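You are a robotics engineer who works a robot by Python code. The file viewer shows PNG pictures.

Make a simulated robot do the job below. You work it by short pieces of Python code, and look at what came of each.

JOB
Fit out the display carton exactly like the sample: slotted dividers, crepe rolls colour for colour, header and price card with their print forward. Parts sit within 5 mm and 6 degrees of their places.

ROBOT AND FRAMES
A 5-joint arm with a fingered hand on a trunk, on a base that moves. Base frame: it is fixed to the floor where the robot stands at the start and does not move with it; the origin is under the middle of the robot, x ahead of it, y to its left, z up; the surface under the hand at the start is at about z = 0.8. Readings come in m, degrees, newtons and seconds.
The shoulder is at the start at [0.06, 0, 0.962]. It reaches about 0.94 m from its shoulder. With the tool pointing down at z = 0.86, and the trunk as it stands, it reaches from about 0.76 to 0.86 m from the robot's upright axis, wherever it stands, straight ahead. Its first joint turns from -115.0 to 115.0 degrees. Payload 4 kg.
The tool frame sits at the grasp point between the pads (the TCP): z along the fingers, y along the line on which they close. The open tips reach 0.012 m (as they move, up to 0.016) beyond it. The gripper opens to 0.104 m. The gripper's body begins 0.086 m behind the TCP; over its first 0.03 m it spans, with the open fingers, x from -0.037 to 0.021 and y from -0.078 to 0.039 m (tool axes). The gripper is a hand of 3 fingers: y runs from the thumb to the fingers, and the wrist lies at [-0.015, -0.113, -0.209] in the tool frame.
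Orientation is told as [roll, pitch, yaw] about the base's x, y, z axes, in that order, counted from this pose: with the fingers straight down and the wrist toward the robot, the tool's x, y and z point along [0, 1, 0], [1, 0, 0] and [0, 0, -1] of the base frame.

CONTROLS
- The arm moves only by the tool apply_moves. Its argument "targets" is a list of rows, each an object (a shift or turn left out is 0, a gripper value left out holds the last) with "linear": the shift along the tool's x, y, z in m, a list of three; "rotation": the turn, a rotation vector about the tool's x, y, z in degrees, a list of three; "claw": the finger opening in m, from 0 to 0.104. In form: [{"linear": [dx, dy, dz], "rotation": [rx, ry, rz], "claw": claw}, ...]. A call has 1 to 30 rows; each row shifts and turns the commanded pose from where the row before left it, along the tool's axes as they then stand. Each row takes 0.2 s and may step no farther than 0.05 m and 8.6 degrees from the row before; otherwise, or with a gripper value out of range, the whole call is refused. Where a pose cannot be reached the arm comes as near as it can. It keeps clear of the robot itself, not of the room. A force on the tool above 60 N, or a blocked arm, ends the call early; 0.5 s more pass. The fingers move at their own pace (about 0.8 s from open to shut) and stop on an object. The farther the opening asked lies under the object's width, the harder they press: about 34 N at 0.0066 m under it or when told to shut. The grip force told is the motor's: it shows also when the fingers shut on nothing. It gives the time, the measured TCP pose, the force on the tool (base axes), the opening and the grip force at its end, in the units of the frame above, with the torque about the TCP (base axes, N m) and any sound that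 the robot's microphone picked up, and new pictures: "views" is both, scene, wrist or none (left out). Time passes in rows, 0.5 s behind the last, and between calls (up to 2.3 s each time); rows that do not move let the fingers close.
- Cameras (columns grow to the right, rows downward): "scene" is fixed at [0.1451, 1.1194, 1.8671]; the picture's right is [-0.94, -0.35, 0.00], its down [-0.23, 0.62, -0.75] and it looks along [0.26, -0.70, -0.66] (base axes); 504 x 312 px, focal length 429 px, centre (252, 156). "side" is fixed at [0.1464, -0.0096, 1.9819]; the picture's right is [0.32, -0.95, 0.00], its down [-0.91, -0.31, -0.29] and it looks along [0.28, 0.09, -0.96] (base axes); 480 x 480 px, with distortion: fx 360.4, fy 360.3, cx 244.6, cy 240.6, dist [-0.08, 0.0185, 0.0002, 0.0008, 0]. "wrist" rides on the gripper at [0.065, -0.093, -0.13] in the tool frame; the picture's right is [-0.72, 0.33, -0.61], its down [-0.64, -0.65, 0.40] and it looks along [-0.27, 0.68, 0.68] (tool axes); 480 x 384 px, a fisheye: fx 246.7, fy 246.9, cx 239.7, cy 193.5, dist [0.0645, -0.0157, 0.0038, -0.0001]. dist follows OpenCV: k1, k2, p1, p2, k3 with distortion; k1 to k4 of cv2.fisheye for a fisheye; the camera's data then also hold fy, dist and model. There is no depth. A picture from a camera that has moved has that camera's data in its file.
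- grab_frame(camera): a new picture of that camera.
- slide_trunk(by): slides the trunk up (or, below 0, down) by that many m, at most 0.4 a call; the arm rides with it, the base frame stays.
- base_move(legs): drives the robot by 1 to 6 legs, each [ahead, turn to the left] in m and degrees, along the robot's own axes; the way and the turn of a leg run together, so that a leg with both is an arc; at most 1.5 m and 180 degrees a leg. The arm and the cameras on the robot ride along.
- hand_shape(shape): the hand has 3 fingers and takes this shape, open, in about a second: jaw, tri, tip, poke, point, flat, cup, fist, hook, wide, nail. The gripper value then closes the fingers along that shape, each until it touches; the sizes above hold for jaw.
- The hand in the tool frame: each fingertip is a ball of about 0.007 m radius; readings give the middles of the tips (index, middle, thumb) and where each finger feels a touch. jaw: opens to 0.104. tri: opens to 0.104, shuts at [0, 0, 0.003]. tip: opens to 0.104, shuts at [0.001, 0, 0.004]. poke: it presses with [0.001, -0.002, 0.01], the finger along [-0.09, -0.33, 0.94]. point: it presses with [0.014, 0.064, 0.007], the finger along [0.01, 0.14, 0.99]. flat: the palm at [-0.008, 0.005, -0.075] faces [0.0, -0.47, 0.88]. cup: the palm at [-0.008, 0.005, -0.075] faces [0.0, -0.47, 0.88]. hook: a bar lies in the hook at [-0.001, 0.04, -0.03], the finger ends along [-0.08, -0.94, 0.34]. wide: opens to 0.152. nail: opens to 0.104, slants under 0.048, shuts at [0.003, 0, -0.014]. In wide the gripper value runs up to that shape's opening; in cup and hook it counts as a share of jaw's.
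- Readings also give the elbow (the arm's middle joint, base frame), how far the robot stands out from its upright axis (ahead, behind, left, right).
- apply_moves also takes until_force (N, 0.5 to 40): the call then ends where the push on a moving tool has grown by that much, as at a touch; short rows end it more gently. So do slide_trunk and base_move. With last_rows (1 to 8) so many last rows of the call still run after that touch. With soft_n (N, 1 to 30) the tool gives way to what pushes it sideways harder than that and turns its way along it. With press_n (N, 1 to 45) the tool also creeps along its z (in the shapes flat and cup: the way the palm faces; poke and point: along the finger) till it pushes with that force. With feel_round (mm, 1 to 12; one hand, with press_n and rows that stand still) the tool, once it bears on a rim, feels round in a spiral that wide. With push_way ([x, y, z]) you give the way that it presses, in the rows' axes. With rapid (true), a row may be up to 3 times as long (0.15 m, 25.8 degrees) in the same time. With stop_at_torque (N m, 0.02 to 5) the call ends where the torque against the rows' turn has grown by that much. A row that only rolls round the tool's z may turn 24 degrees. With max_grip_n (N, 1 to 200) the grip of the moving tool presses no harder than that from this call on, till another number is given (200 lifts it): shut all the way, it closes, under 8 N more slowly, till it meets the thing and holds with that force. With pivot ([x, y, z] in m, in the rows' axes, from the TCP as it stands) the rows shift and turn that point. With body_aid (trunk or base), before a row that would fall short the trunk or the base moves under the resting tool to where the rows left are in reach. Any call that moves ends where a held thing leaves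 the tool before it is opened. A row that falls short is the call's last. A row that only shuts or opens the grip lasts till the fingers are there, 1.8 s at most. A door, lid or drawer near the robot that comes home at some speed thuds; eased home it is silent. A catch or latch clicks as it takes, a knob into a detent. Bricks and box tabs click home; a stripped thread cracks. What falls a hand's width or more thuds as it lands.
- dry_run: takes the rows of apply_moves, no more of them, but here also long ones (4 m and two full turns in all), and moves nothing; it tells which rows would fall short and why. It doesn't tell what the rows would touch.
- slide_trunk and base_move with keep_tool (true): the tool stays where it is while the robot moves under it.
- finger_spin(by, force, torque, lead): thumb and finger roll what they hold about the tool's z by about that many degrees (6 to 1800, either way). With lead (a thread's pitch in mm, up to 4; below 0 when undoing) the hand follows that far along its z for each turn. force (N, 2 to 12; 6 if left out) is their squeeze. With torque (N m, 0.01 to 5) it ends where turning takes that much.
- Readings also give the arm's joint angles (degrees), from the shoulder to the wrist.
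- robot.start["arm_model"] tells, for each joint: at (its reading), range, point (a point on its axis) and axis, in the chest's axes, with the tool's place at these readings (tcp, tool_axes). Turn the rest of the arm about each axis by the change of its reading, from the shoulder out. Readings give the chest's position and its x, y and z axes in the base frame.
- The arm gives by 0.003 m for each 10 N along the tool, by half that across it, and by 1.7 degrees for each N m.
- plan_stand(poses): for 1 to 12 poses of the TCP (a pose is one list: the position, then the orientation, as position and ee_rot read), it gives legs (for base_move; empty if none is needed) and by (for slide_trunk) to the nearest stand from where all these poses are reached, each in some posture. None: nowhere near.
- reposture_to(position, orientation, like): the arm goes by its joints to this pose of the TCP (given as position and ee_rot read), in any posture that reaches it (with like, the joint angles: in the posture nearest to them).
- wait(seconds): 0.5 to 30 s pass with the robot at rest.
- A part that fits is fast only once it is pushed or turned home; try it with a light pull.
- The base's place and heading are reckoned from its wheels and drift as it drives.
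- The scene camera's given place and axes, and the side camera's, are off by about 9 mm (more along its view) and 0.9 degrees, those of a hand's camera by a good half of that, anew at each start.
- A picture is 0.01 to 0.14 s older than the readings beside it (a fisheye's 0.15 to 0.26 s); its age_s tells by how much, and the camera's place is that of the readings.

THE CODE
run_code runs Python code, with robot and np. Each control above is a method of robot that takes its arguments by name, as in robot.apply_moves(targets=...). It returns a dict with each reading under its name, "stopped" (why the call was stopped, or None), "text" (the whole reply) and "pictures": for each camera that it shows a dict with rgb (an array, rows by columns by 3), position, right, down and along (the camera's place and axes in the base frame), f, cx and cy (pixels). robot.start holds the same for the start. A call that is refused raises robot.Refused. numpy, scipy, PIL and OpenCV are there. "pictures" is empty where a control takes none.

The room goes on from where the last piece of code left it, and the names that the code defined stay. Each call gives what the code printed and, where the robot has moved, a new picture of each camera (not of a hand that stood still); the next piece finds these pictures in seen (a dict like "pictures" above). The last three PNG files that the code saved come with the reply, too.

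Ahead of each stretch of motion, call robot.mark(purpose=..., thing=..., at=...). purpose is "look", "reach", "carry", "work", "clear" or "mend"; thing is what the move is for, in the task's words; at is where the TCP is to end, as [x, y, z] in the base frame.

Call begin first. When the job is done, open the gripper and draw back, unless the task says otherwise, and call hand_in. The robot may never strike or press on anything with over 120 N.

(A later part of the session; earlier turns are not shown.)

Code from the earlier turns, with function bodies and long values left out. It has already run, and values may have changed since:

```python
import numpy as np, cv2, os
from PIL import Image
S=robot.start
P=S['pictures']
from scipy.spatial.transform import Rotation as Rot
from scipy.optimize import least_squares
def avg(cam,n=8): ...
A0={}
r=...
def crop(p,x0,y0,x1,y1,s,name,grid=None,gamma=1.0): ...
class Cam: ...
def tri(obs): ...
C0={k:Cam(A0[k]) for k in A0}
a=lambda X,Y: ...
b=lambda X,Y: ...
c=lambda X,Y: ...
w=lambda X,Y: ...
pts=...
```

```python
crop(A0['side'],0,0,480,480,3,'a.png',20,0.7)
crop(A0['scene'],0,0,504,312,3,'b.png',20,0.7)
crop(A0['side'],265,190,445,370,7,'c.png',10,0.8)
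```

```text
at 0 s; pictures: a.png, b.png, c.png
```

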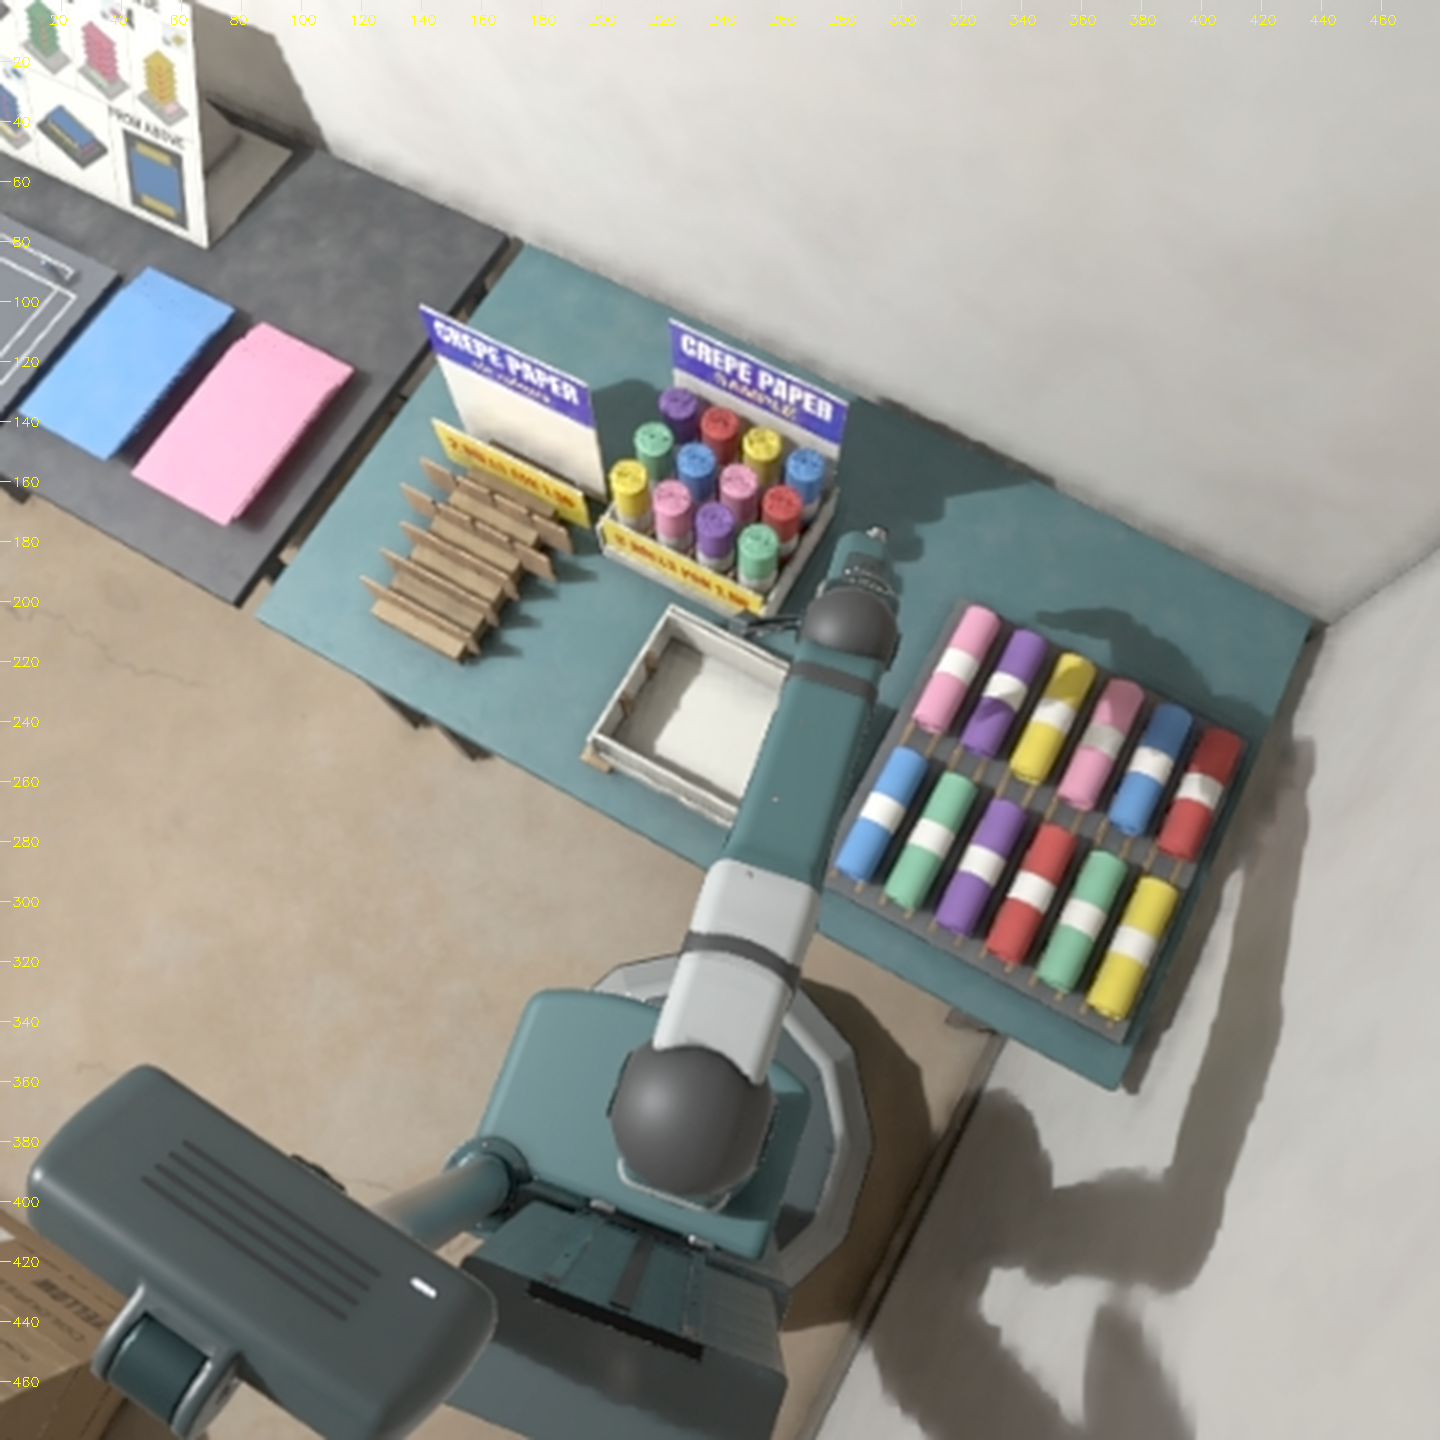

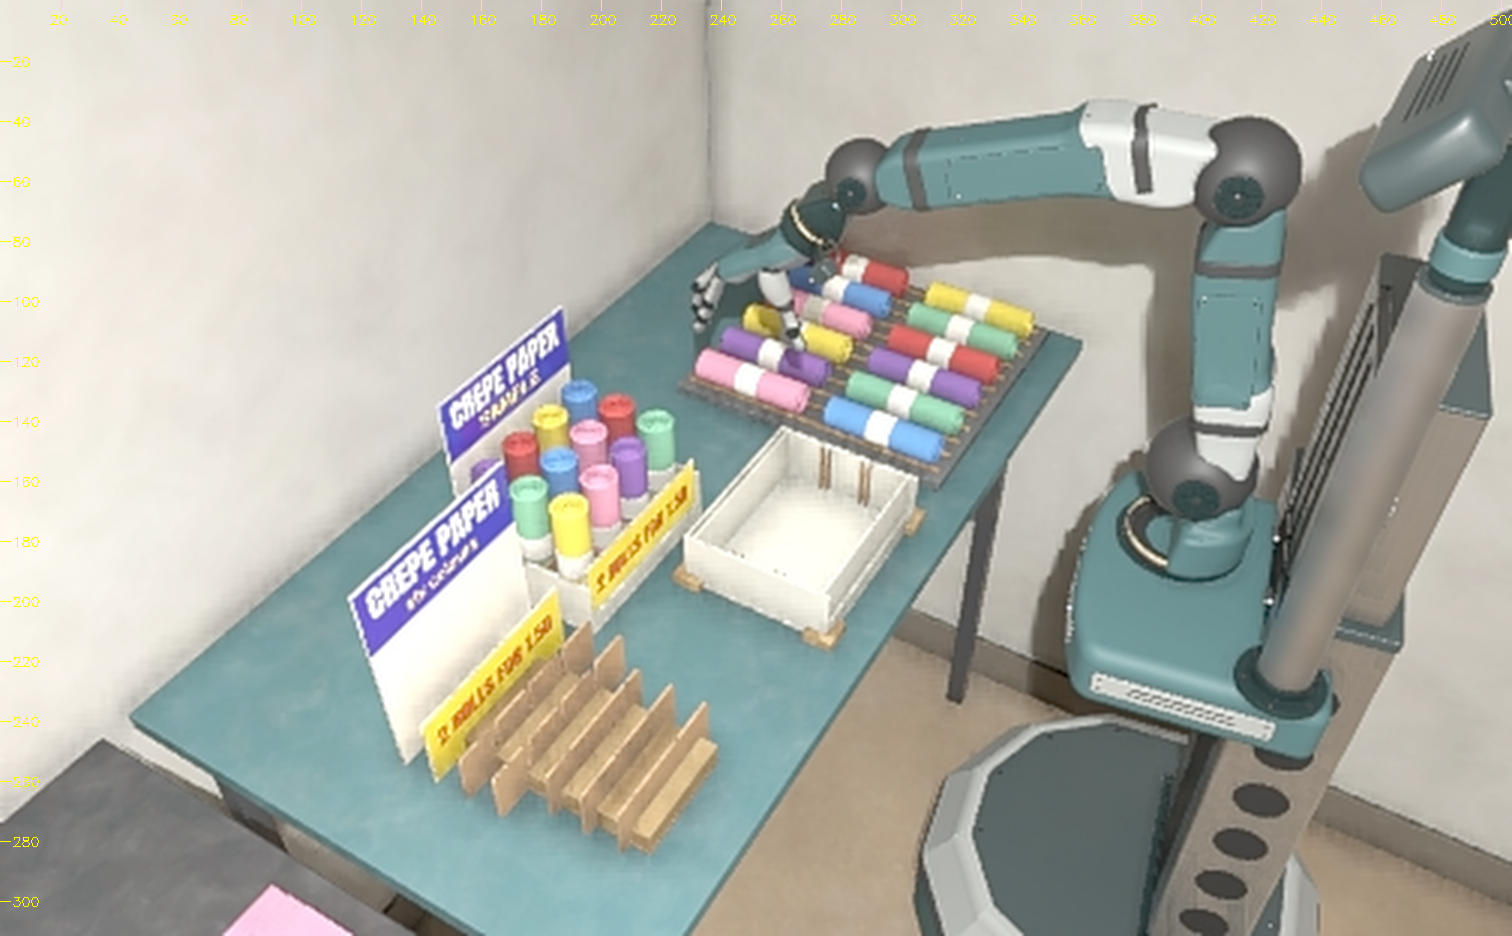

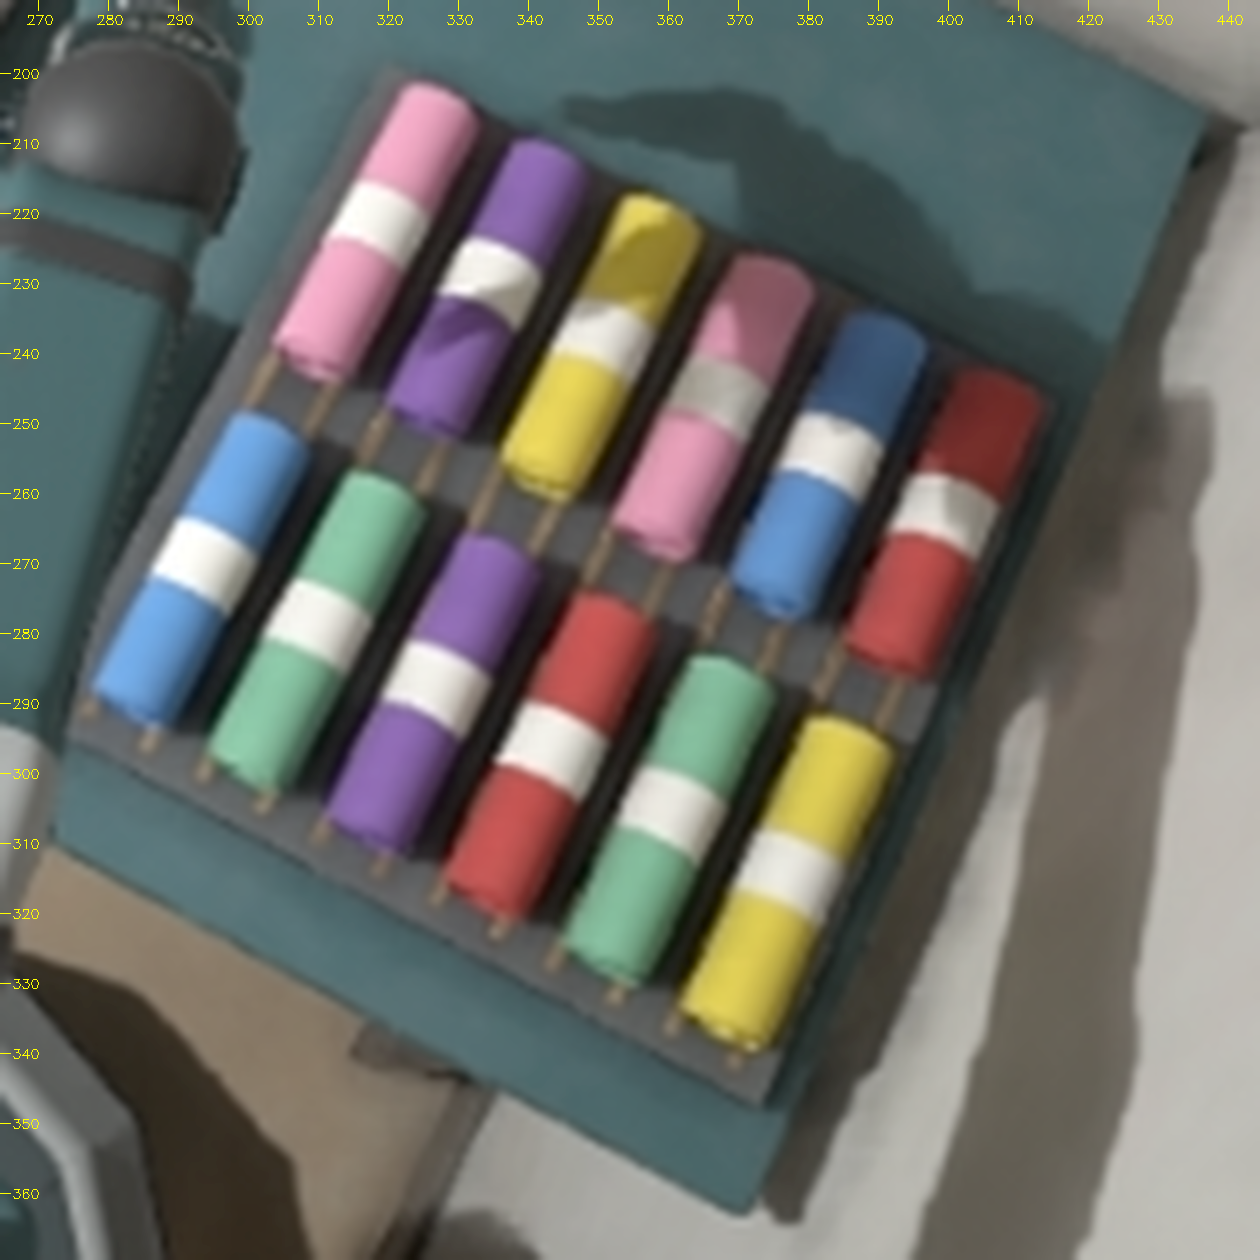

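```python
s3=lambda X,Y:(X/3,Y/3)
c2=lambda X,Y:(265+X/7,190+Y/7)
pts.update({
'tBL':dict(scene=s3(131,717),side=s3(528,240)),
'tBR':dict(scene=s3(712,223),side=s3(1312,620)),
'tFR':dict(scene=s3(1081,342),side=s3(1117,1091)),
'tFL':dict(side=s3(256,615)),
'trBL':dict(scene=b(262,40),side=c2(385,66)),
'trFL':dict(scene=b(1122,375),side=c2(68,740)),
'trFR':dict(scene=s3(1049,329),side=c2(765,1103)),
})
del pts['hdrBR']
# parametric model in table frame (u,v,w), origin = base origin
names=dict(yaw=-10.0,zt=0.81,tu0=0.33,tu1=0.9,tv0=-0.4,tv1=0.75,
 hu=0.63,hv=0.555,hw=0.205,hh=0.24,pu=0.585,pv=0.555,ph=0.09,
 r0=0.387,rp=0.04,rv=0.555,ll=0.204,sl=0.15,dh=0.062,ryaw=0.0,
 cu=0.434,cv=0.198,cw=0.214,cd=0.178,ch=0.066,cyaw=0.0,
 su=0.66,sv=0.30,sp=0.052,sz=0.15,syaw=0.0,trz=0.006)
keys=list(names)
def Rz(a): return Rot.from_euler('z',a,degrees=True).as_matrix()
def model(p):
    T=Rz(p['yaw']); o={}
    f=lambda u,v,w:T@np.array([u,v,0])+[0,0,p['zt']+w]
    o['tBL']=f(p['tu1'],p['tv1'],0);o['tBR']=f(p['tu1'],p['tv0'],0);o['tFR']=f(p['tu0'],p['tv0'],0);o['tFL']=f(p['tu0'],p['tv1'],0)
    def loc(u0,v0,yaw):
        R=Rz(yaw); return lambda u,v,w:f(*(R@np.array([u,v,0])+[u0,v0,w]))
    g=loc(p['r0'],p['rv'],p['ryaw'])
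    for i,n in enumerate(['S1','S2','S3','L1','L2']):
        L=p['sl'] if i<3 else p['ll']
        o[n+'TL']=g(i*p['rp'],L/2,p['dh']);o[n+'TR']=g(i*p['rp'],-L/2,p['dh'])
    for n,u,v,h in(('pr',p['pu'],p['pv'],p['ph']),('hdr',p['hu'],p['hv'],p['hh'])):
        o[n+'TL']=g(u-p['r0'],v-p['rv']+p['hw']/2,h);o[n+'TR']=g(u-p['r0'],v-p['rv']-p['hw']/2,h)
    g=loc(p['cu'],p['cv'],p['cyaw'])
    o['cBL']=g(p['cd']/2,p['cw']/2,p['ch']);o['cBR']=g(p['cd']/2,-p['cw']/2,p['ch']);o['cFL']=g(-p['cd']/2,p['cw']/2,p['ch'])
    g=loc(p['su'],p['sv'],p['syaw']); s=p['sp']
    for n,i,j in(('yel',-1,1.5),('pink',-1,.5),('green',-1,-1.5),('green2',0,1.5),('blue',0,.5),('red',0,-1.5)):
        o[n]=g(i*s,j*s,p['sz'])
    return o
free=[k for k in pts if k not in model(names)]
X0={k:tri([(C0[c_],uv) for c_,uv in pts[k].items()])[0] for k in free}
Rt=np.array([[0,1,0],[1,0,0],[0,0,-1.]]).T
def Rtool(e): return Rot.from_euler('xyz',e,degrees=True).as_matrix()@Rt
tipsW=np.array(S['position'])+np.array(S['fingertips'])@Rtool(S['ee_rot']).T
for k in C0: print(k,C0[k].proj(tipsW))
cams=['scene','side','wrist']
def res(x):
    p=dict(zip(keys,x[:len(keys)])); d=x[len(keys):len(keys)+18].reshape(3,6); F=x[len(keys)+18:].reshape(-1,3)
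    C={k:C0[k].adj(d[i]) for i,k in enumerate(cams)}
    o=model(p); o.update(dict(zip(free,F))); r=[]
    for k,ob in pts.items():
        for c_,uv in ob.items(): r+=list((C[c_].proj(o[k])[0]-uv)/0.5)
    for i,k in enumerate(cams):
        m=0.55 if k=='wrist' else 1
        r+=list(d[i,:3]/(m*np.array([.005,.005,.008])))+list(d[i,3:]/np.radians(.55*m))
    r.append((o['trBL'][2]-o['trFL'][2])/0.002);r.append((o['trFR'][2]-o['trFL'][2])/0.002); r.append((p['trz']-0.006))
    return np.array(r)
x0=np.r_[[names[k] for k in keys],np.zeros(18),np.concatenate([X0[k] for k in free])]
sol=least_squares(res,x0,loss='soft_l1',x_scale='jac')
p0=dict(zip(keys,sol.x)); cov=np.linalg.inv(sol.jac.T@sol.jac); sd=np.sqrt(np.diag(cov))
print({k:(round(float(v),4),round(float(s),4)) for (k,v),s in zip(p0.items(),sd)})
d0=sol.x[len(keys):len(keys)+18].reshape(3,6); print(d0[:,:3],np.degrees(d0[:,3:])); print('rms',np.sqrt(np.mean(sol.fun**2)))
C1={k:C0[k].adj(d0[i]) for i,k in enumerate(cams)}
TT=Rz(p0['yaw'])
for k,F in zip(free,sol.x[len(keys)+18:].reshape(-1,3)): print(k,TT.T@F)
for k in C1: print(k,C1[k].proj(tipsW))
def mark_pts(img,uvs,x0,y0,s,col=(255,0,0),r=4):
    for u,v in np.atleast_2d(uvs): cv2.circle(img,(int(round((u-x0)*s)),int(round((v-y0)*s))),r,col,1,cv2.LINE_AA)
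im=crop(A0['scene'],220,40,310,125,12,None,10); mark_pts(im,C1['scene'].proj(tipsW),220,40,12,r=30); Image.fromarray(im).save('a.png')
im=crop(A0['wrist'],150,120,350,340,5,None,10,0.7); mark_pts(im,C1['wrist'].proj(tipsW),150,120,5,r=40); Image.fromarray(im).save('b.png')
im=crop(A0['wrist'],0,150,180,384,6,'c.png',10,0.9)
for nm,uv,z in (('legR',s3(955,702),0),('box1',s3(1,1215),0.3),('box2',s3(120,1440),0.0),('legL',s3(418,726),0),('legL2',s3(478,757),0),('wall',s3(810,1440),0.08)):
    print(nm,TT.T@C1['scene' if nm=='legR' else 'side'].onz(uv,z)[0])
```

```text
scene [[231.9811 110.3186]
 [233.756  107.9557]
 [265.2007 116.2549]]
side [[284.6339 185.9962]
 [290.0429 187.7749]
 [274.8745 221.9635]]
wrist [[252.373  184.7843]
 [265.0127 197.7441]
 [199.3471 320.338 ]]
{'yaw': (-10.0073, 0.2959), 'zt': (0.7859, 0.0066), 'tu0': (0.3024, 0.0044), 'tu1': (0.9209, 0.0067), 'tv0': (-0.3672, 0.0072), 'tv1': (0.7586, 0.0055), 'hu': (0.6367, 0.0049), 'hv': (0.5588, 0.0045), 'hw': (0.207, 0.0018), 'hh': (0.2517, 0.0039), 'pu': (0.5899, 0.0048), 'pv': (0.5591, 0.0046), 'ph': (0.099, 0.0033), 'r0': (0.3899, 0.0044), 'rp': (0.0404, 0.0004), 'rv': (0.5577, 0.0044), 'll': (0.2043, 0.0019), 'sl': (0.1485, 0.0015), 'dh': (0.0714, 0.0029), 'ryaw': (0.0386, 0.2147), 'cu': (0.4399, 0.0042), 'cv': (0.1961, 0.0043), 'cw': (0.2173, 0.0023), 'cd': (0.1782, 0.0021), 'ch': (0.0755, 0.0033), 'cyaw': (-0.0964, 0.3054), 'su': (0.6614, 0.0048), 'sv': (0.3193, 0.0044), 'sp': (0.0532, 0.0004), 'sz': (0.1593, 0.0033), 'syaw': (-0.1716, 0.314), 'trz': (0.006, 1.0)}
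[[-0.0036 -0.002  -0.0019]
 [-0.0075 -0.0025  0.0021]
 [ 0.0004  0.0028 -0.0001]] [[-0.4623 -0.2346 -0.3583]
 [-0.2189  0.429  -0.2714]
 [ 0.0688 -0.1904 -0.0584]]
rms 0.7502639097804237
spTR [0.5772 0.2171 0.886 ]
spTL [0.5778 0.4205 0.8833]
shTR [0.7463 0.2146 1.0366]
trBL [0.7257 0.0247 0.798 ]
trFL [0.3449 0.0109 0.797 ]
trFR [ 0.3484 -0.3499  0.7984]
scene [[235.088  107.3626]
 [236.8664 105.0035]
 [268.2717 113.5064]]
side [[284.8363 185.5693]
 [290.2403 187.3837]
 [274.9706 221.58  ]]
wrist [[252.7187 181.8161]
 [265.3623 194.8713]
 [199.0951 316.2355]]
legR [ 0.3747 -0.2939  0.    ]
box1 [-0.6045  0.8382  0.3   ]
box2 [-0.9161  0.5882  0.    ]
legL [ 0.3721  0.8224 -0.    ]
legL2 [0.3766 0.6875 0.    ]
wall [-0.3244 -0.3896  0.08  ]
at 0 s; pictures: a.png, b.png, c.png
```

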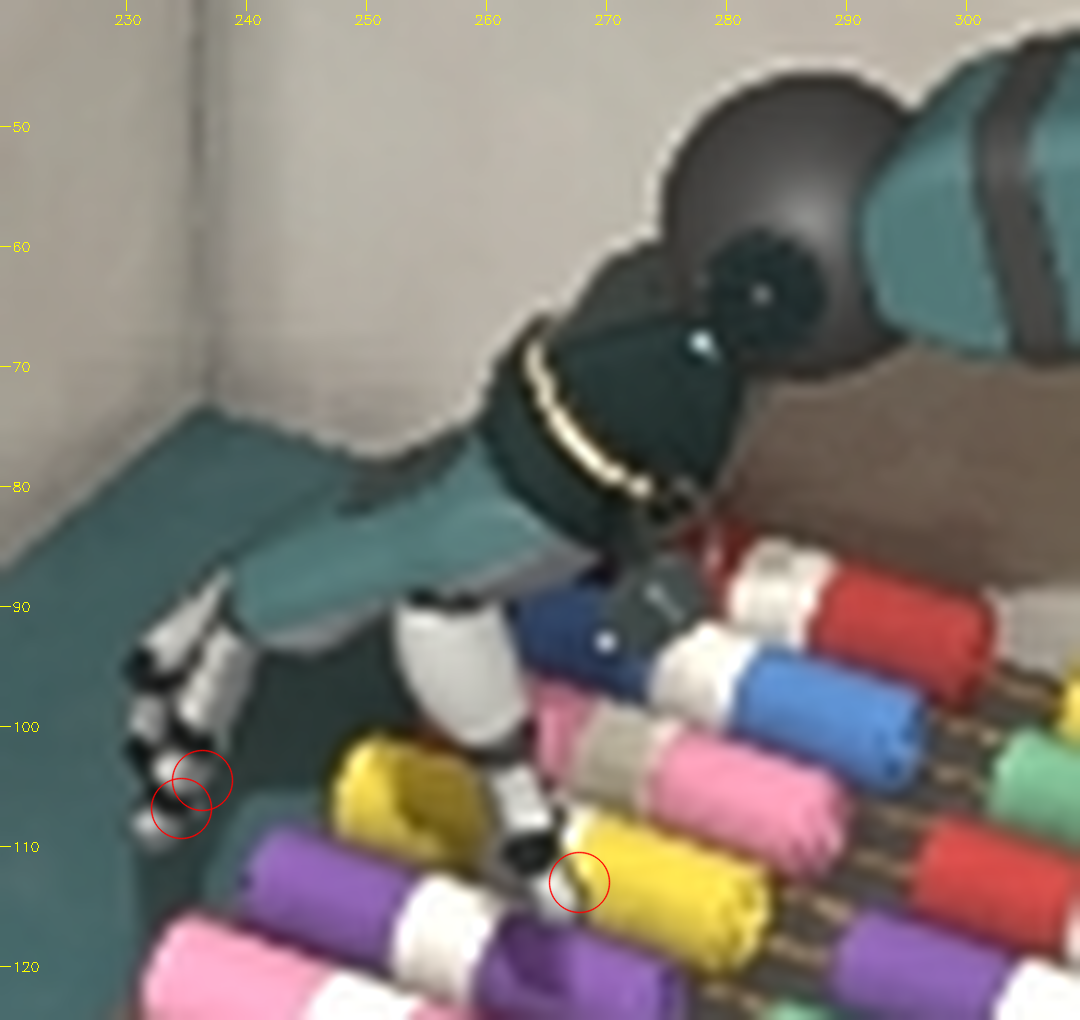

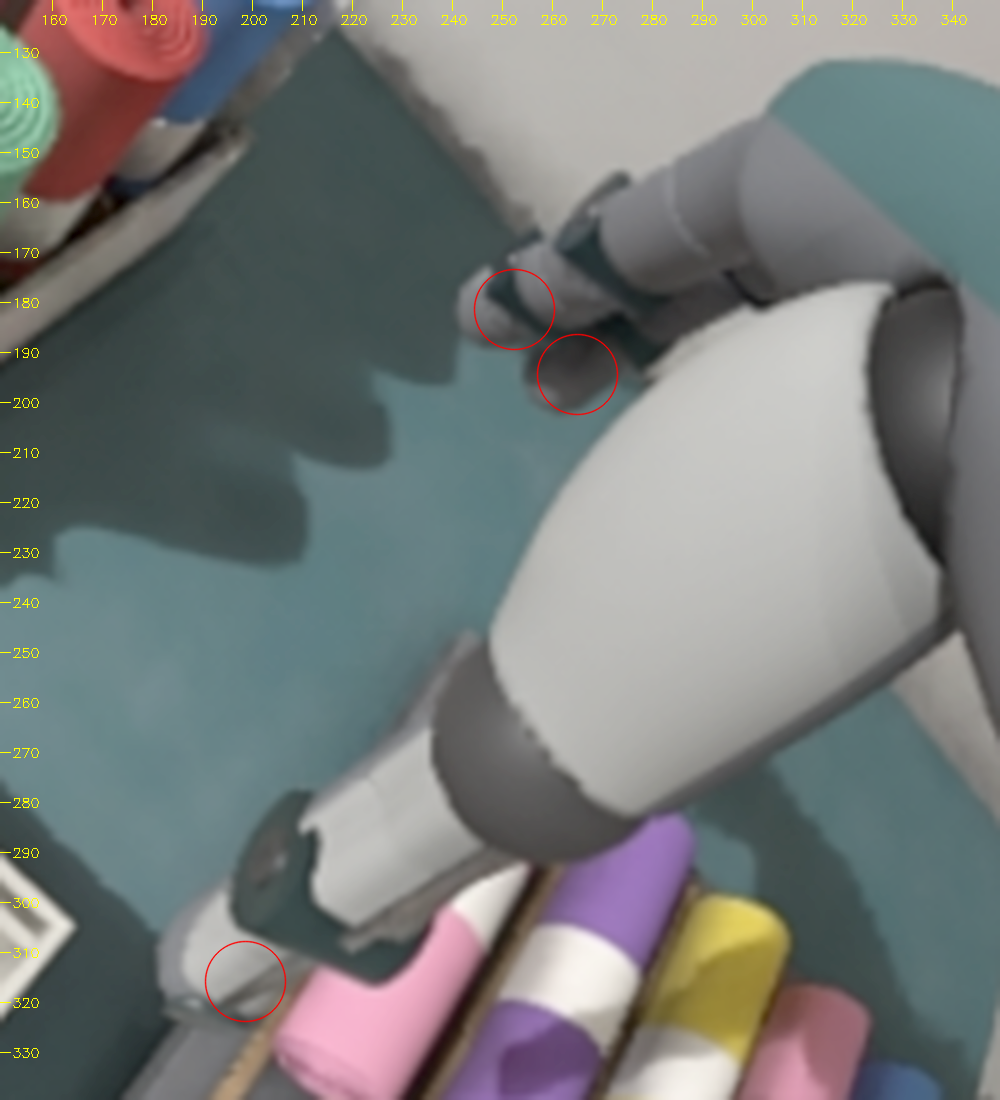

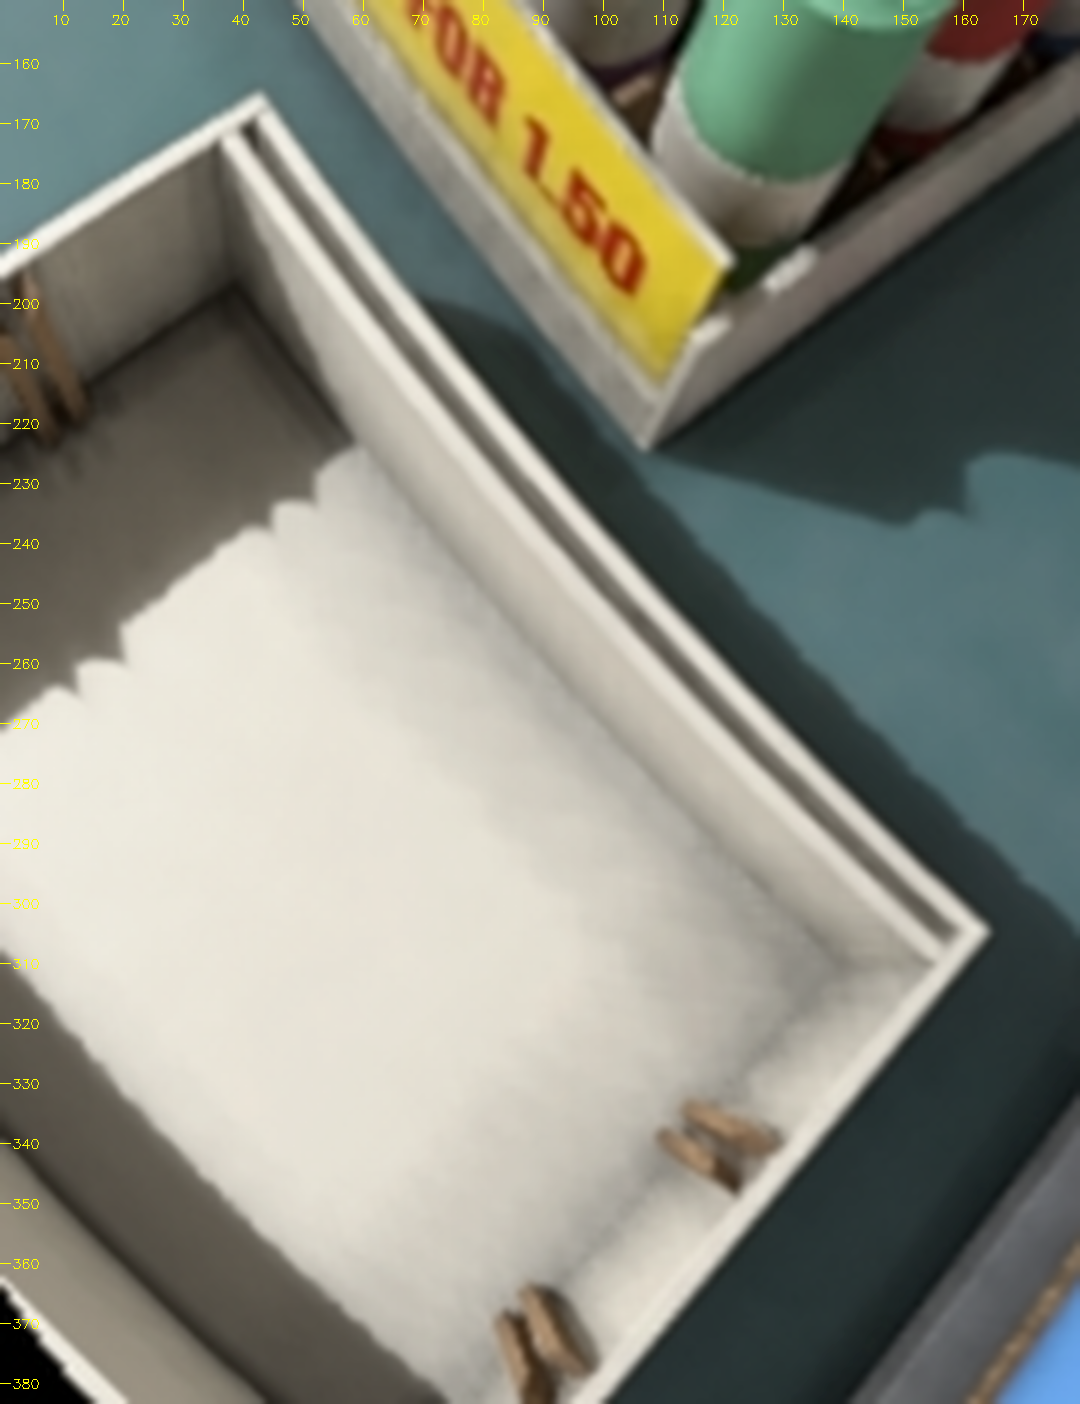

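```python
AM=S['arm_model']
JI=[0,1,3,5,6]
Q0=np.array(AM['at'])[JI]; JP=np.array(AM['point'])[JI]; JA=np.array(AM['axis'])[JI]; JA/=np.linalg.norm(JA,axis=1)[:,None]
QR=np.array(AM['range'])[JI]
def orth(R):
    U,_,Vt=np.linalg.svd(R); return U@Vt
TCP0=np.array(AM['tcp']); RT0=orth(np.array(AM['tool_axes']).T)
def fk_chest(q,all=False):
    R=np.eye(3); t=np.zeros(3); pts_=[]
    for i in range(5):
        pts_.append(R@JP[i]+t)
        Ri=Rot.from_rotvec(JA[i]*np.radians(q[i]-Q0[i])).as_matrix()
        t=R@(JP[i]-Ri@JP[i])+t; R=R@Ri
    if all: return R@TCP0+t,R@RT0,pts_
    return R@TCP0+t,R@RT0
rT=RT0.T@JA[4]; wT=RT0.T@(JP[3]-TCP0); print('roll axis in tool',rT,'wrist in tool',wT, 'roll pt',RT0.T@(JP[4]-TCP0))
# robot features in scene camera
ch=np.array(S['chest position'])
h=lambda X,Y:(220+X/12,40+Y/12)
robpts=[('scene',tipsW[0],h(157,822),0.7),('scene',tipsW[1],h(186,776),1.0),('scene',tipsW[2],h(556,892),0.7),
        ('wrist',tipsW[0],(250.0,181.0),1.5),('wrist',tipsW[1],(263.5,194.0),1.5),('wrist',tipsW[2],(194,313),2.5)]
hubs=[(JP[3]+ch,h(762,294)),(JP[2]+ch,s3(1239,197)),(JP[1]+ch,s3(1194,499))]
def res2(x):
    r=list(res(x)); d=x[len(keys):len(keys)+18].reshape(3,6)
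    C={k:C0[k].adj(d[i]) for i,k in enumerate(cams)}
    for c_,X,uv,s in robpts: r+=list((C[c_].proj(X)[0]-uv)/s)
    for X,uv in hubs:
        a_,b_=C['scene'].proj(np.array([X+0.03*JA[1],X+0.06*JA[1]])); t=(b_-a_)/np.linalg.norm(b_-a_); e=np.array(uv)-a_
        r.append((t[0]*e[1]-t[1]*e[0])/0.6)
    return np.array(r)
sol=least_squares(res2,sol.x,loss='soft_l1',x_scale='jac')
p0=dict(zip(keys,sol.x)); cov=np.linalg.inv(sol.jac.T@sol.jac); sd=np.sqrt(np.diag(cov))
print({k:(round(float(v),4),round(float(s),4)) for (k,v),s in zip(p0.items(),sd)})
d0=sol.x[len(keys):len(keys)+18].reshape(3,6); print(d0[:,:3],np.degrees(d0[:,3:])); print('rms',np.sqrt(np.mean(sol.fun**2)),sol.fun[-15:])
C1={k:C0[k].adj(d0[i]) for i,k in enumerate(cams)}
TT=Rz(p0['yaw'])
# nominal wrist camera in tool frame
Rw=Rtool(S['ee_rot']); print(Rw.T@(C0['wrist'].c-S['position']), (Rw.T@C0['wrist'].R).T)
# finger outline from scene camera on plane x_tool=0.005
def onplane(cam,uv,p,n):
    d=cam.ray(uv); t=((p-cam.c)@n)/(d@n); return cam.c+d*t[:,None]
for nm,uv in (('idx tip',h(157,822)),('idx DIP',h(147,750)),('idx PIP',h(145,665)),('idx MCP',h(232,590)),('th tip',h(556,892)),('th IP',h(532,848)),('th MCP',h(495,750)),('th base',h(452,600))):
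    X=onplane(C1['scene'],uv,np.array(S['position'])+Rw@[0.006,0,0],Rw[:,0])[0]; print(nm,Rw.T@(X-S['position']))
```

```text
roll axis in tool [-0.0001  0.6019  0.7986] wrist in tool [-0.015  -0.1134 -0.2092] roll pt [-0.0151 -0.0713 -0.1533]
{'yaw': (-10.1341, 0.2566), 'zt': (0.7906, 0.0042), 'tu0': (0.2984, 0.0022), 'tu1': (0.9154, 0.0045), 'tv0': (-0.3664, 0.0052), 'tv1': (0.7568, 0.0039), 'hu': (0.632, 0.0028), 'hv': (0.5576, 0.0031), 'hw': (0.2065, 0.0015), 'hh': (0.2508, 0.0036), 'pu': (0.5853, 0.0027), 'pv': (0.5578, 0.0031), 'ph': (0.0984, 0.0032), 'r0': (0.3857, 0.0021), 'rp': (0.0403, 0.0004), 'rv': (0.5565, 0.003), 'll': (0.2038, 0.0017), 'sl': (0.1482, 0.0013), 'dh': (0.0708, 0.0029), 'ryaw': (0.0333, 0.2155), 'cu': (0.436, 0.002), 'cv': (0.1955, 0.0028), 'cw': (0.2169, 0.0018), 'cd': (0.1782, 0.002), 'ch': (0.0749, 0.0032), 'cyaw': (0.0501, 0.286), 'su': (0.6566, 0.0025), 'sv': (0.3186, 0.003), 'sp': (0.053, 0.0003), 'sz': (0.1588, 0.0031), 'syaw': (-0.0466, 0.3018), 'trz': (0.006, 1.0)}
[[-0.0018 -0.0036 -0.0023]
 [-0.009  -0.0016 -0.0005]
 [ 0.0027  0.0036 -0.0042]] [[-0.4207 -0.131  -0.2513]
 [-0.3021  0.4673 -0.155 ]
 [-0.0094 -0.336  -0.1147]]
rms 0.7550956672433288 [ 0.8995 -0.4365 -0.009   1.1625  0.7902 -0.0637  0.3225 -0.165  -0.3568 -0.269   1.1152 -0.7452  0.3952 -0.3375  1.0689]
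[ 0.0643 -0.093  -0.1293] [[-0.7187  0.3292 -0.6125]
 [-0.6425 -0.6513  0.4037]
 [-0.266   0.6837  0.6796]]
idx tip [0.006  0.0602 0.0047]
idx DIP [ 0.006   0.0626 -0.0193]
idx PIP [ 0.006   0.0623 -0.0478]
idx MCP [ 0.006   0.0359 -0.0782]
th tip [ 0.006  -0.0591 -0.0018]
th IP [ 0.006  -0.0518 -0.0148]
th MCP [ 0.006  -0.0404 -0.0446]
th base [ 0.006  -0.0274 -0.0896]
at 0 s; pictures: none, as the robot has not moved
```

```python
from scipy.interpolate import PchipInterpolator, CubicSpline
YAW=p0['yaw']; TT=Rz(YAW)
class St: pass
st=St(); st.r=S; st.corr=np.zeros(4); st.claw=0.104; LOG=[]
# corr: true table frame <- reading frame:  X_T = Rz(c2) @ (TT.T@X - piv) + piv + [c0,c1,c3]
st.piv=np.zeros(3)
def r2T(X=None,R=None):
    M=Rz(st.corr[2])@TT.T
    o=[]
    if X is not None: o.append(Rz(st.corr[2])@(TT.T@np.array(X,float)-st.piv)+st.piv+[st.corr[0],st.corr[1],st.corr[3]])
    if R is not None: o.append(M@R)
    return o[0] if len(o)==1 else o
def T2r(X):
    return TT@(Rz(-st.corr[2])@(np.array(X,float)-st.piv-[st.corr[0],st.corr[1],st.corr[3]])+st.piv)
def upd(r):
    if 'position' in r: st.r=r; LOG.append({k:v for k,v in r.items() if k!='pictures'})
    return r
def pose(r=None):
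    r=r or st.r; return r2T(r['position'],Rtool(r['ee_rot']))
def chest(r=None):
    r=r or st.r; return r2T(r['chest position'],orth(np.array(r['chest axes']).T))
def qnow(r=None): return np.array((r or st.r)['joint angles'])[JI]
def basepose():
    c,R=chest(); return np.array([c[0],c[1],np.degrees(np.arctan2(R[1,0],R[0,0]))])
def chest_at(u,v,hd,z=None): return np.array([u,v,chest()[0][2] if z is None else z]),Rz(hd)
def fk(q,ch=None):
    c,Rc=ch or chest(); p,R=fk_chest(q); return c+Rc@p,Rc@R
def ik(p,R,w=(1,1,1),q0=None,ch=None):
    """position exact, orientation nearest; w weights the error about table axes u,v,w"""
    ch=ch or chest(); W=np.array(w,float)
    if q0 is None:
        d=ch[1].T@(p-ch[0])-[0.06,0,0]; az=-np.degrees(np.arctan2(d[1],d[0]))
        starts=[np.array([az,20,110,15,ro]) for ro in(-60,0,60)]
    else: starts=[q0]
    def f(q):
        P,Q=fk(q,ch); e=Rot.from_matrix(Q@R.T).as_rotvec()
        return np.r_[(P-p)*200,(W*e if W.ndim==1 else W@e)]
    best=min((least_squares(f,s,x_scale=10,xtol=1e-10) for s in starts),key=lambda s:s.cost)
    P,Q=fk(best.x,ch); return best.x,np.degrees(Rot.from_matrix(Q@R.T).as_rotvec()),P-p
def ik_p(p,th,ro,q0,ch):
    def q_(x): return np.array([x[0],x[1],x[2],th-x[1]-x[2],ro])
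    s=least_squares(lambda x:fk(q_(x),ch)[0]-p,q0[:3],x_scale=10,xtol=1e-12,ftol=1e-14,gtol=1e-14); return q_(s.x),np.linalg.norm(s.fun)
def ori(beta=0,phi=0,psi=0):
    """tool down, closing axis y at azimuth beta; phi leans z toward tool +x; psi leans z toward tool +y"""
    return Rz(beta)@Rt@Rot.from_euler('y',phi,degrees=True).as_matrix()@Rot.from_euler('x',-psi,degrees=True).as_matrix()
def inlim(q): return bool(np.all(q>=QR[:,0])&np.all(q<=QR[:,1]))
def rows_from(poses,claws,start=None):
    P,R=start or pose(); rows=[]
    for (p,Q),cl in zip(poses,claws):
        row=dict(linear=[float(x) for x in R.T@(p-P)],rotation=[float(x) for x in np.degrees(Rot.from_matrix(R.T@Q).as_rotvec())])
        if cl is not None: row['claw']=float(np.clip(cl,0,0.104))
        rows.append(row); P,R=p,Q
    return rows
def plan(way,vmax=0.04,rmax=7.5,claw=None,cspan=(0,1),nmin=2,ease=0.25,start=None,ch=None):
    """way: list of (p,q) ; smooth path in position, pitch sum and roll; returns poses, claws, joints"""
    ch=ch or chest(); P0,R0=start or pose()
    qs,e0,_=ik(P0,R0,q0=qnow() if start is None else None,ch=ch)
    K=[np.r_[P0,qs[1:4].sum(),qs[4]]]+[np.r_[p,q[1:4].sum(),q[4]] for p,q in way]; K=np.array(K)
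    Qk=[qs]+[q for p,q in way]
    d=[max(np.linalg.norm(K[i+1,:3]-K[i,:3])/vmax,np.degrees((Rot.from_matrix(fk(Qk[i],ch)[1].T@fk(Qk[i+1],ch)[1])).magnitude())/rmax,1e-3) for i in range(len(K)-1)]
    s=np.r_[0,np.cumsum(d)]; F=PchipInterpolator(s,K) if len(K)>2 else (lambda t:K[0]+(K[1]-K[0])*np.array(t)[...,None]/s[-1])
    # dense pass -> cost along path
    ss=np.linspace(0,s[-1],max(12,int(s[-1]*3))); q=qs; D=[]
    for t in ss:
        k=F(t); q,er=ik_p(k[:3],k[3],k[4],q,ch); D.append((k[:3],fk(q,ch)[1],q))
    cst=np.r_[0,np.cumsum([max(np.linalg.norm(D[i+1][0]-D[i][0])/vmax,np.degrees(Rot.from_matrix(D[i][1].T@D[i+1][1]).magnitude())/rmax,1e-6) for i in range(len(D)-1)])]
    ea=min(ease,2.5/max(cst[-1],1e-6)); n=max(nmin,int(np.ceil(cst[-1]/(1-ea))))
    tt=np.arange(1,n+1)/n
    fr=np.where(tt<ea,tt**2/(2*ea),np.where(tt>1-ea,(1-ea)-(1-tt)**2/(2*ea),tt-ea/2))/(1-ea) if ea>0 else tt
    poses=[];claws=[];J=[];q=qs
    for f_,t_ in zip(fr,tt):
        k=F(np.interp(f_*cst[-1],cst,ss)); q,er=ik_p(k[:3],k[3],k[4],q,ch)
        if er>1e-4 or not inlim(q): print('WARN ik',k,q,er)
        poses.append((np.array(k[:3]),fk(q,ch)[1])); J.append(q)
        claws.append(None if claw is None else st.claw+(claw-st.claw)*np.clip((t_-cspan[0])/(cspan[1]-cspan[0]),0,1))
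    return poses,claws,J
def brief(r):
    P,R=pose(r)
    print('t',r['t'],'stop',r['stopped'],'P',P,'F',TT.T@np.array(r['ft_force']),'grip',r['grip_width'],r['grip_force'],'q',qnow(r))
    for k in r:
        if k not in S and k not in('taken',): print('  ',k,r[k])
def run(pl,**kw):
    poses,claws,J=pl; rows=rows_from(poses,claws)
    for i in range(0,len(rows),30):
        r=upd(robot.apply_moves(targets=rows[i:i+30],**kw))
        if r['stopped']: break
    if claws[-1] is not None: st.claw=claws[-1]
    brief(r); P,R=pose(r); print('   err mm',(P-poses[-1][0])*1e3,'deg',np.degrees(Rot.from_matrix(R@poses[-1][1].T).as_rotvec()),'rows',len(rows))
    return r
def mark(purpose,thing,P): robot.mark(purpose=purpose,thing=thing,at=[round(float(x),4) for x in T2r(P)])
print(pose(),chest(),basepose()); print(fk(qnow()))
# dry run of a roll-type pose from here, to test the arm model
for P_,R_ in (([0.45,-0.1,0.9],ori(-60,45)),([0.5,0.2,0.9],ori(0,0))):
    q,e,dp=ik(np.array(P_),R_); print(q,e,dp)
    pl=plan([(np.array(P_),q)]); print(robot.dry_run(targets=rows_from(pl[0],pl[1]))['text'])
for nm,P_,bs in(('L1',[0.5066,0.5325,0.853],(0,0.4575,90)),('far',[0.461,0.1715,0.853],(0,0.0965,90)),('near',[0.408,0.1715,0.853],(0,0.0965,90)),('hdr',[0.632,0.557,1.03],(0,0.482,90))):
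    print(nm,ik(np.array(P_),ori(),ch=chest_at(*bs)))
```

```text
[array([0.551 , 0.1199, 1.0198]), array([[-0.1777,  0.9841, -0.0009],
       [ 0.9841,  0.1777,  0.0052],
       [ 0.0052,  0.    , -1.    ]])] [array([-0.0002,  0.0003,  0.9616]), array([[ 0.9844, -0.176 , -0.    ],
       [ 0.176 ,  0.9844,  0.0001],
       [ 0.    , -0.0001,  1.    ]])] [-0.0002  0.0003 10.1341]
(array([0.5507, 0.1206, 1.0184]), array([[-0.1798,  0.9837, -0.0029],
       [ 0.9837,  0.1798,  0.0059],
       [ 0.0063, -0.0018, -1.    ]]))
[ 31.2751 -10.6371 154.2084 -19.1072  56.4682] [-1.918   0.7417 -2.908 ] [0. 0. 0.]
WARN ik [  0.47    -0.0566   0.9237 128.1252  45.4318] [ 24.3555 -13.2863 147.4925  -6.0811  45.4318] 1.1631705747361534e-16
WARN ik [  0.4615  -0.0749   0.9137 126.5785  50.0943] [ 27.2686 -12.6247 150.5348 -11.3317  50.0943] 1.2412670766236366e-16
WARN ik [  0.4551  -0.0888   0.9061 125.4056  53.6298] [ 29.4897 -11.6881 152.6471 -15.5534  53.6298] 1.3092278833360675e-16
WARN ik [  0.4513  -0.0972   0.9015 124.6996  55.758 ] [ 30.8287 -10.9262 153.8296 -18.2038  55.758 ] 1.2432447093163956e-13
WARN ik [  0.45    -0.1      0.9    124.464   56.4682] [ 31.2756 -10.6372 154.2084 -19.1072  56.4682] 3.5571561302006606e-16
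would fall short: row 11, 12, 13, 14 (row 11: joint 3 at its end (1 is at the shoulder); short by 0.005 m and 1.0 degrees; the last pose is in reach with the trunk moved by 0.25 m; with body_aid the robot looks for a place from which the rows are in reach)
fingertips at the last pose, as now bent (base frame): [[0.449, -0.231, 0.903], [0.439, -0.236, 0.89], [0.41, -0.121, 0.897]]
[-10.138    4.6226 123.1417  17.0236  16.8476] [9.4455 3.4886 6.6098] [ 0. -0.  0.]
every row is in reach
fingertips at the last pose, as now bent (base frame): [[0.586, 0.113, 0.895], [0.586, 0.096, 0.891], [0.469, 0.113, 0.901]]
L1 (array([ 90.0116,  13.1433, 121.2466,   8.6035,  -0.0087]), array([-0.0045,  0.    , -0.0031]), array([0., 0., 0.]))
far (array([ 90.0128,   6.7112, 129.9055,   6.3768,  -0.0097]), array([-0.0051,  0.    , -0.0035]), array([0., 0., 0.]))
near (array([ 90.0145,  -1.1931, 139.3942,   4.7923,  -0.0111]), array([-0.0059,  0.    , -0.004 ]), array([ 0.,  0., -0.]))
hdr (array([90.0093, 22.1539, 77.5   , 43.3396, -0.0067]), array([-0.0033,  0.    , -0.0023]), array([0., 0., 0.]))
at 0 s; pictures: scene, wrist, side
```

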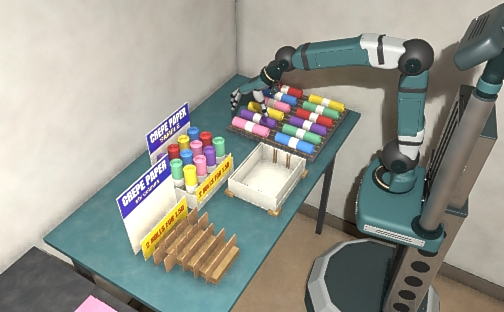

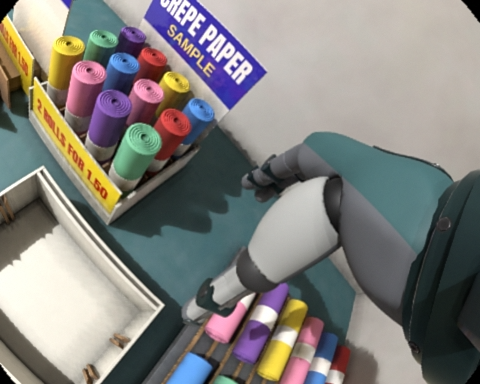

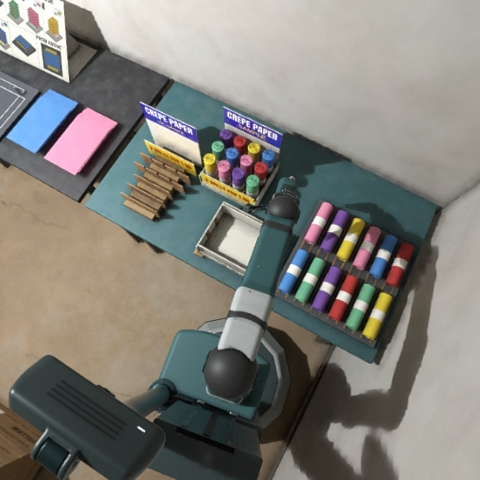

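```python
mark('reach','long slotted divider',[0.5066,0.5325,0.85])
r=upd(robot.base_move(legs=[[0,79.87],[0.4575,0]])); brief(r); print(r['text']); print(basepose())
```

```text
t 6.3 stop None P [-0.0699  1.0168  1.019 ] F [ 0.9387 -0.137   0.5   ] grip 0.1035 0.0 q [ -0.7   0.7 107.   35.4   0.6]
t: 6.3
position: [0.1101, 1.0132, 1.019]
ee_rot: [0.3, -0.1, 82.7]
ft_force: [0.9, -0.3, 0.5]
torque: [-0.02, -0.01, 0.01]
grip_width: 0.1035
grip_force: 0.0
shape: jaw
fingertips: [[0.0059, 0.0579, 0.0029], [-0.0108, 0.0582, 0.0042], [-0.0001, -0.0591, 0.0022]]
joint angles: [-0.7, 0.7, 0.0, 107.0, 0.0, 35.4, 0.6]
elbow: [0.07, 0.5539, 1.2984]
trunk travel left (down, up): [-0.475, 0.515]
robot x, y, heading: [0.0568, 0.4507, 82.5]
stands out: [0.64, 0.286, 0.326, 0.326]
chest position: [0.0584, 0.4503, 0.9614]
chest axes: [[0.1304, 0.9915, 0.0002], [-0.9915, 0.1304, -0.0001], [-0.0001, -0.0002, 1.0]]
[-0.0217  0.4536 92.6417]
at 6 s; pictures: scene, wrist, side
```

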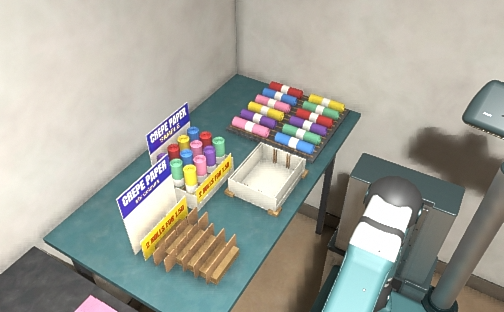

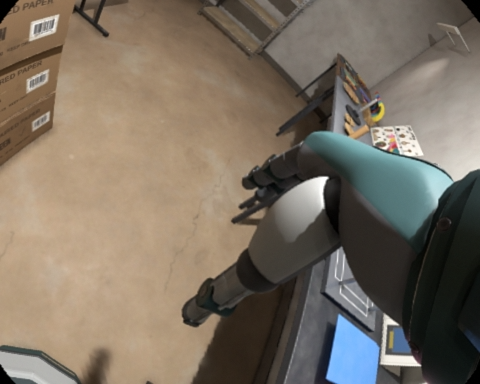

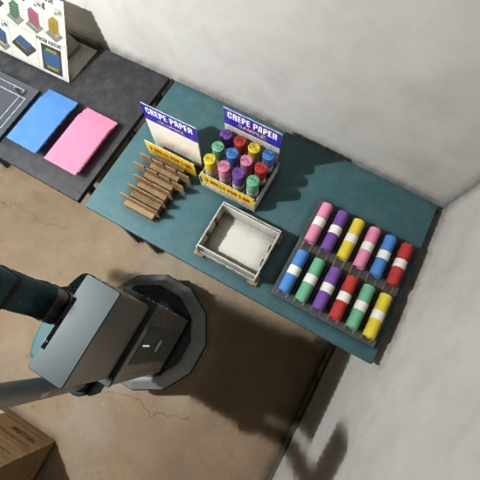

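```python
A1={c_:avg(c_,8)[0] for c_ in('scene','side')}
def shoulder():
    c,R=chest(); return c+R@[0.06,0,0]
def wp(P,R,w=(1,1,1)):
    P=np.array(P,float); q,e,dp=ik(P,R,w); 
    if not inlim(q): print('LIMIT',q)
    return P,q
sh=shoulder(); way=[]
for az,rad,z in((62,0.52,1.015),(30,0.53,0.99)):
    way.append(wp([sh[0]+rad*np.cos(np.radians(az)),sh[1]+rad*np.sin(np.radians(az)),z],ori(az-1.6)))
way.append(wp([0.5066,0.5300,0.925],ori(0),(5,5,1)))
print([w_[1] for w_ in way])
pl=plan(way,claw=0.022,cspan=(0.2,0.8),vmax=0.045,rmax=8)
print(len(pl[0]),robot.dry_run(targets=rows_from(pl[0],pl[1])[:30])['text'])
r=run(pl)
def shot(n=4):
    q,_=avg('wrist',n); q['r']=st.r; q['corr']=(st.corr.copy(),st.piv.copy()); return q
W1=shot(8)
crop(W1,0,0,480,384,3,'a.png',20,0.9)
A2={c_:avg(c_,6)[0] for c_ in('scene','side')}
crop(A2['scene'],130,150,290,300,8,'b.png',10)
```

```text
[array([ 32.2926,   3.4159, 104.5528,  35.0401,  -0.0449]), array([ 64.2676,   6.0362, 105.5701,  31.3973,  -0.0267]), array([ 92.491 ,  10.1173, 111.6209,  21.2597,  -0.0057])]
22 every row is in reach
fingertips at the last pose, as now bent (base frame): [[0.651, 0.428, 0.924], [0.649, 0.412, 0.923], [0.535, 0.443, 0.925]]
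t 11.2 stop None P [0.5087 0.5273 0.9271] F [-0.6187 -0.5169 -0.5   ] grip 0.0219 0.0 q [ 92.7  10.4 111.1  21.5  -0.1]
   joints allow a turn about the tool's z of [0.0, 0.0]
   err mm [ 2.1495 -2.6566  2.1   ] deg [-0.0089 -0.1    -0.1227] rows 22
at 11 s; pictures: scene, wrist, side, a.png, b.png
```

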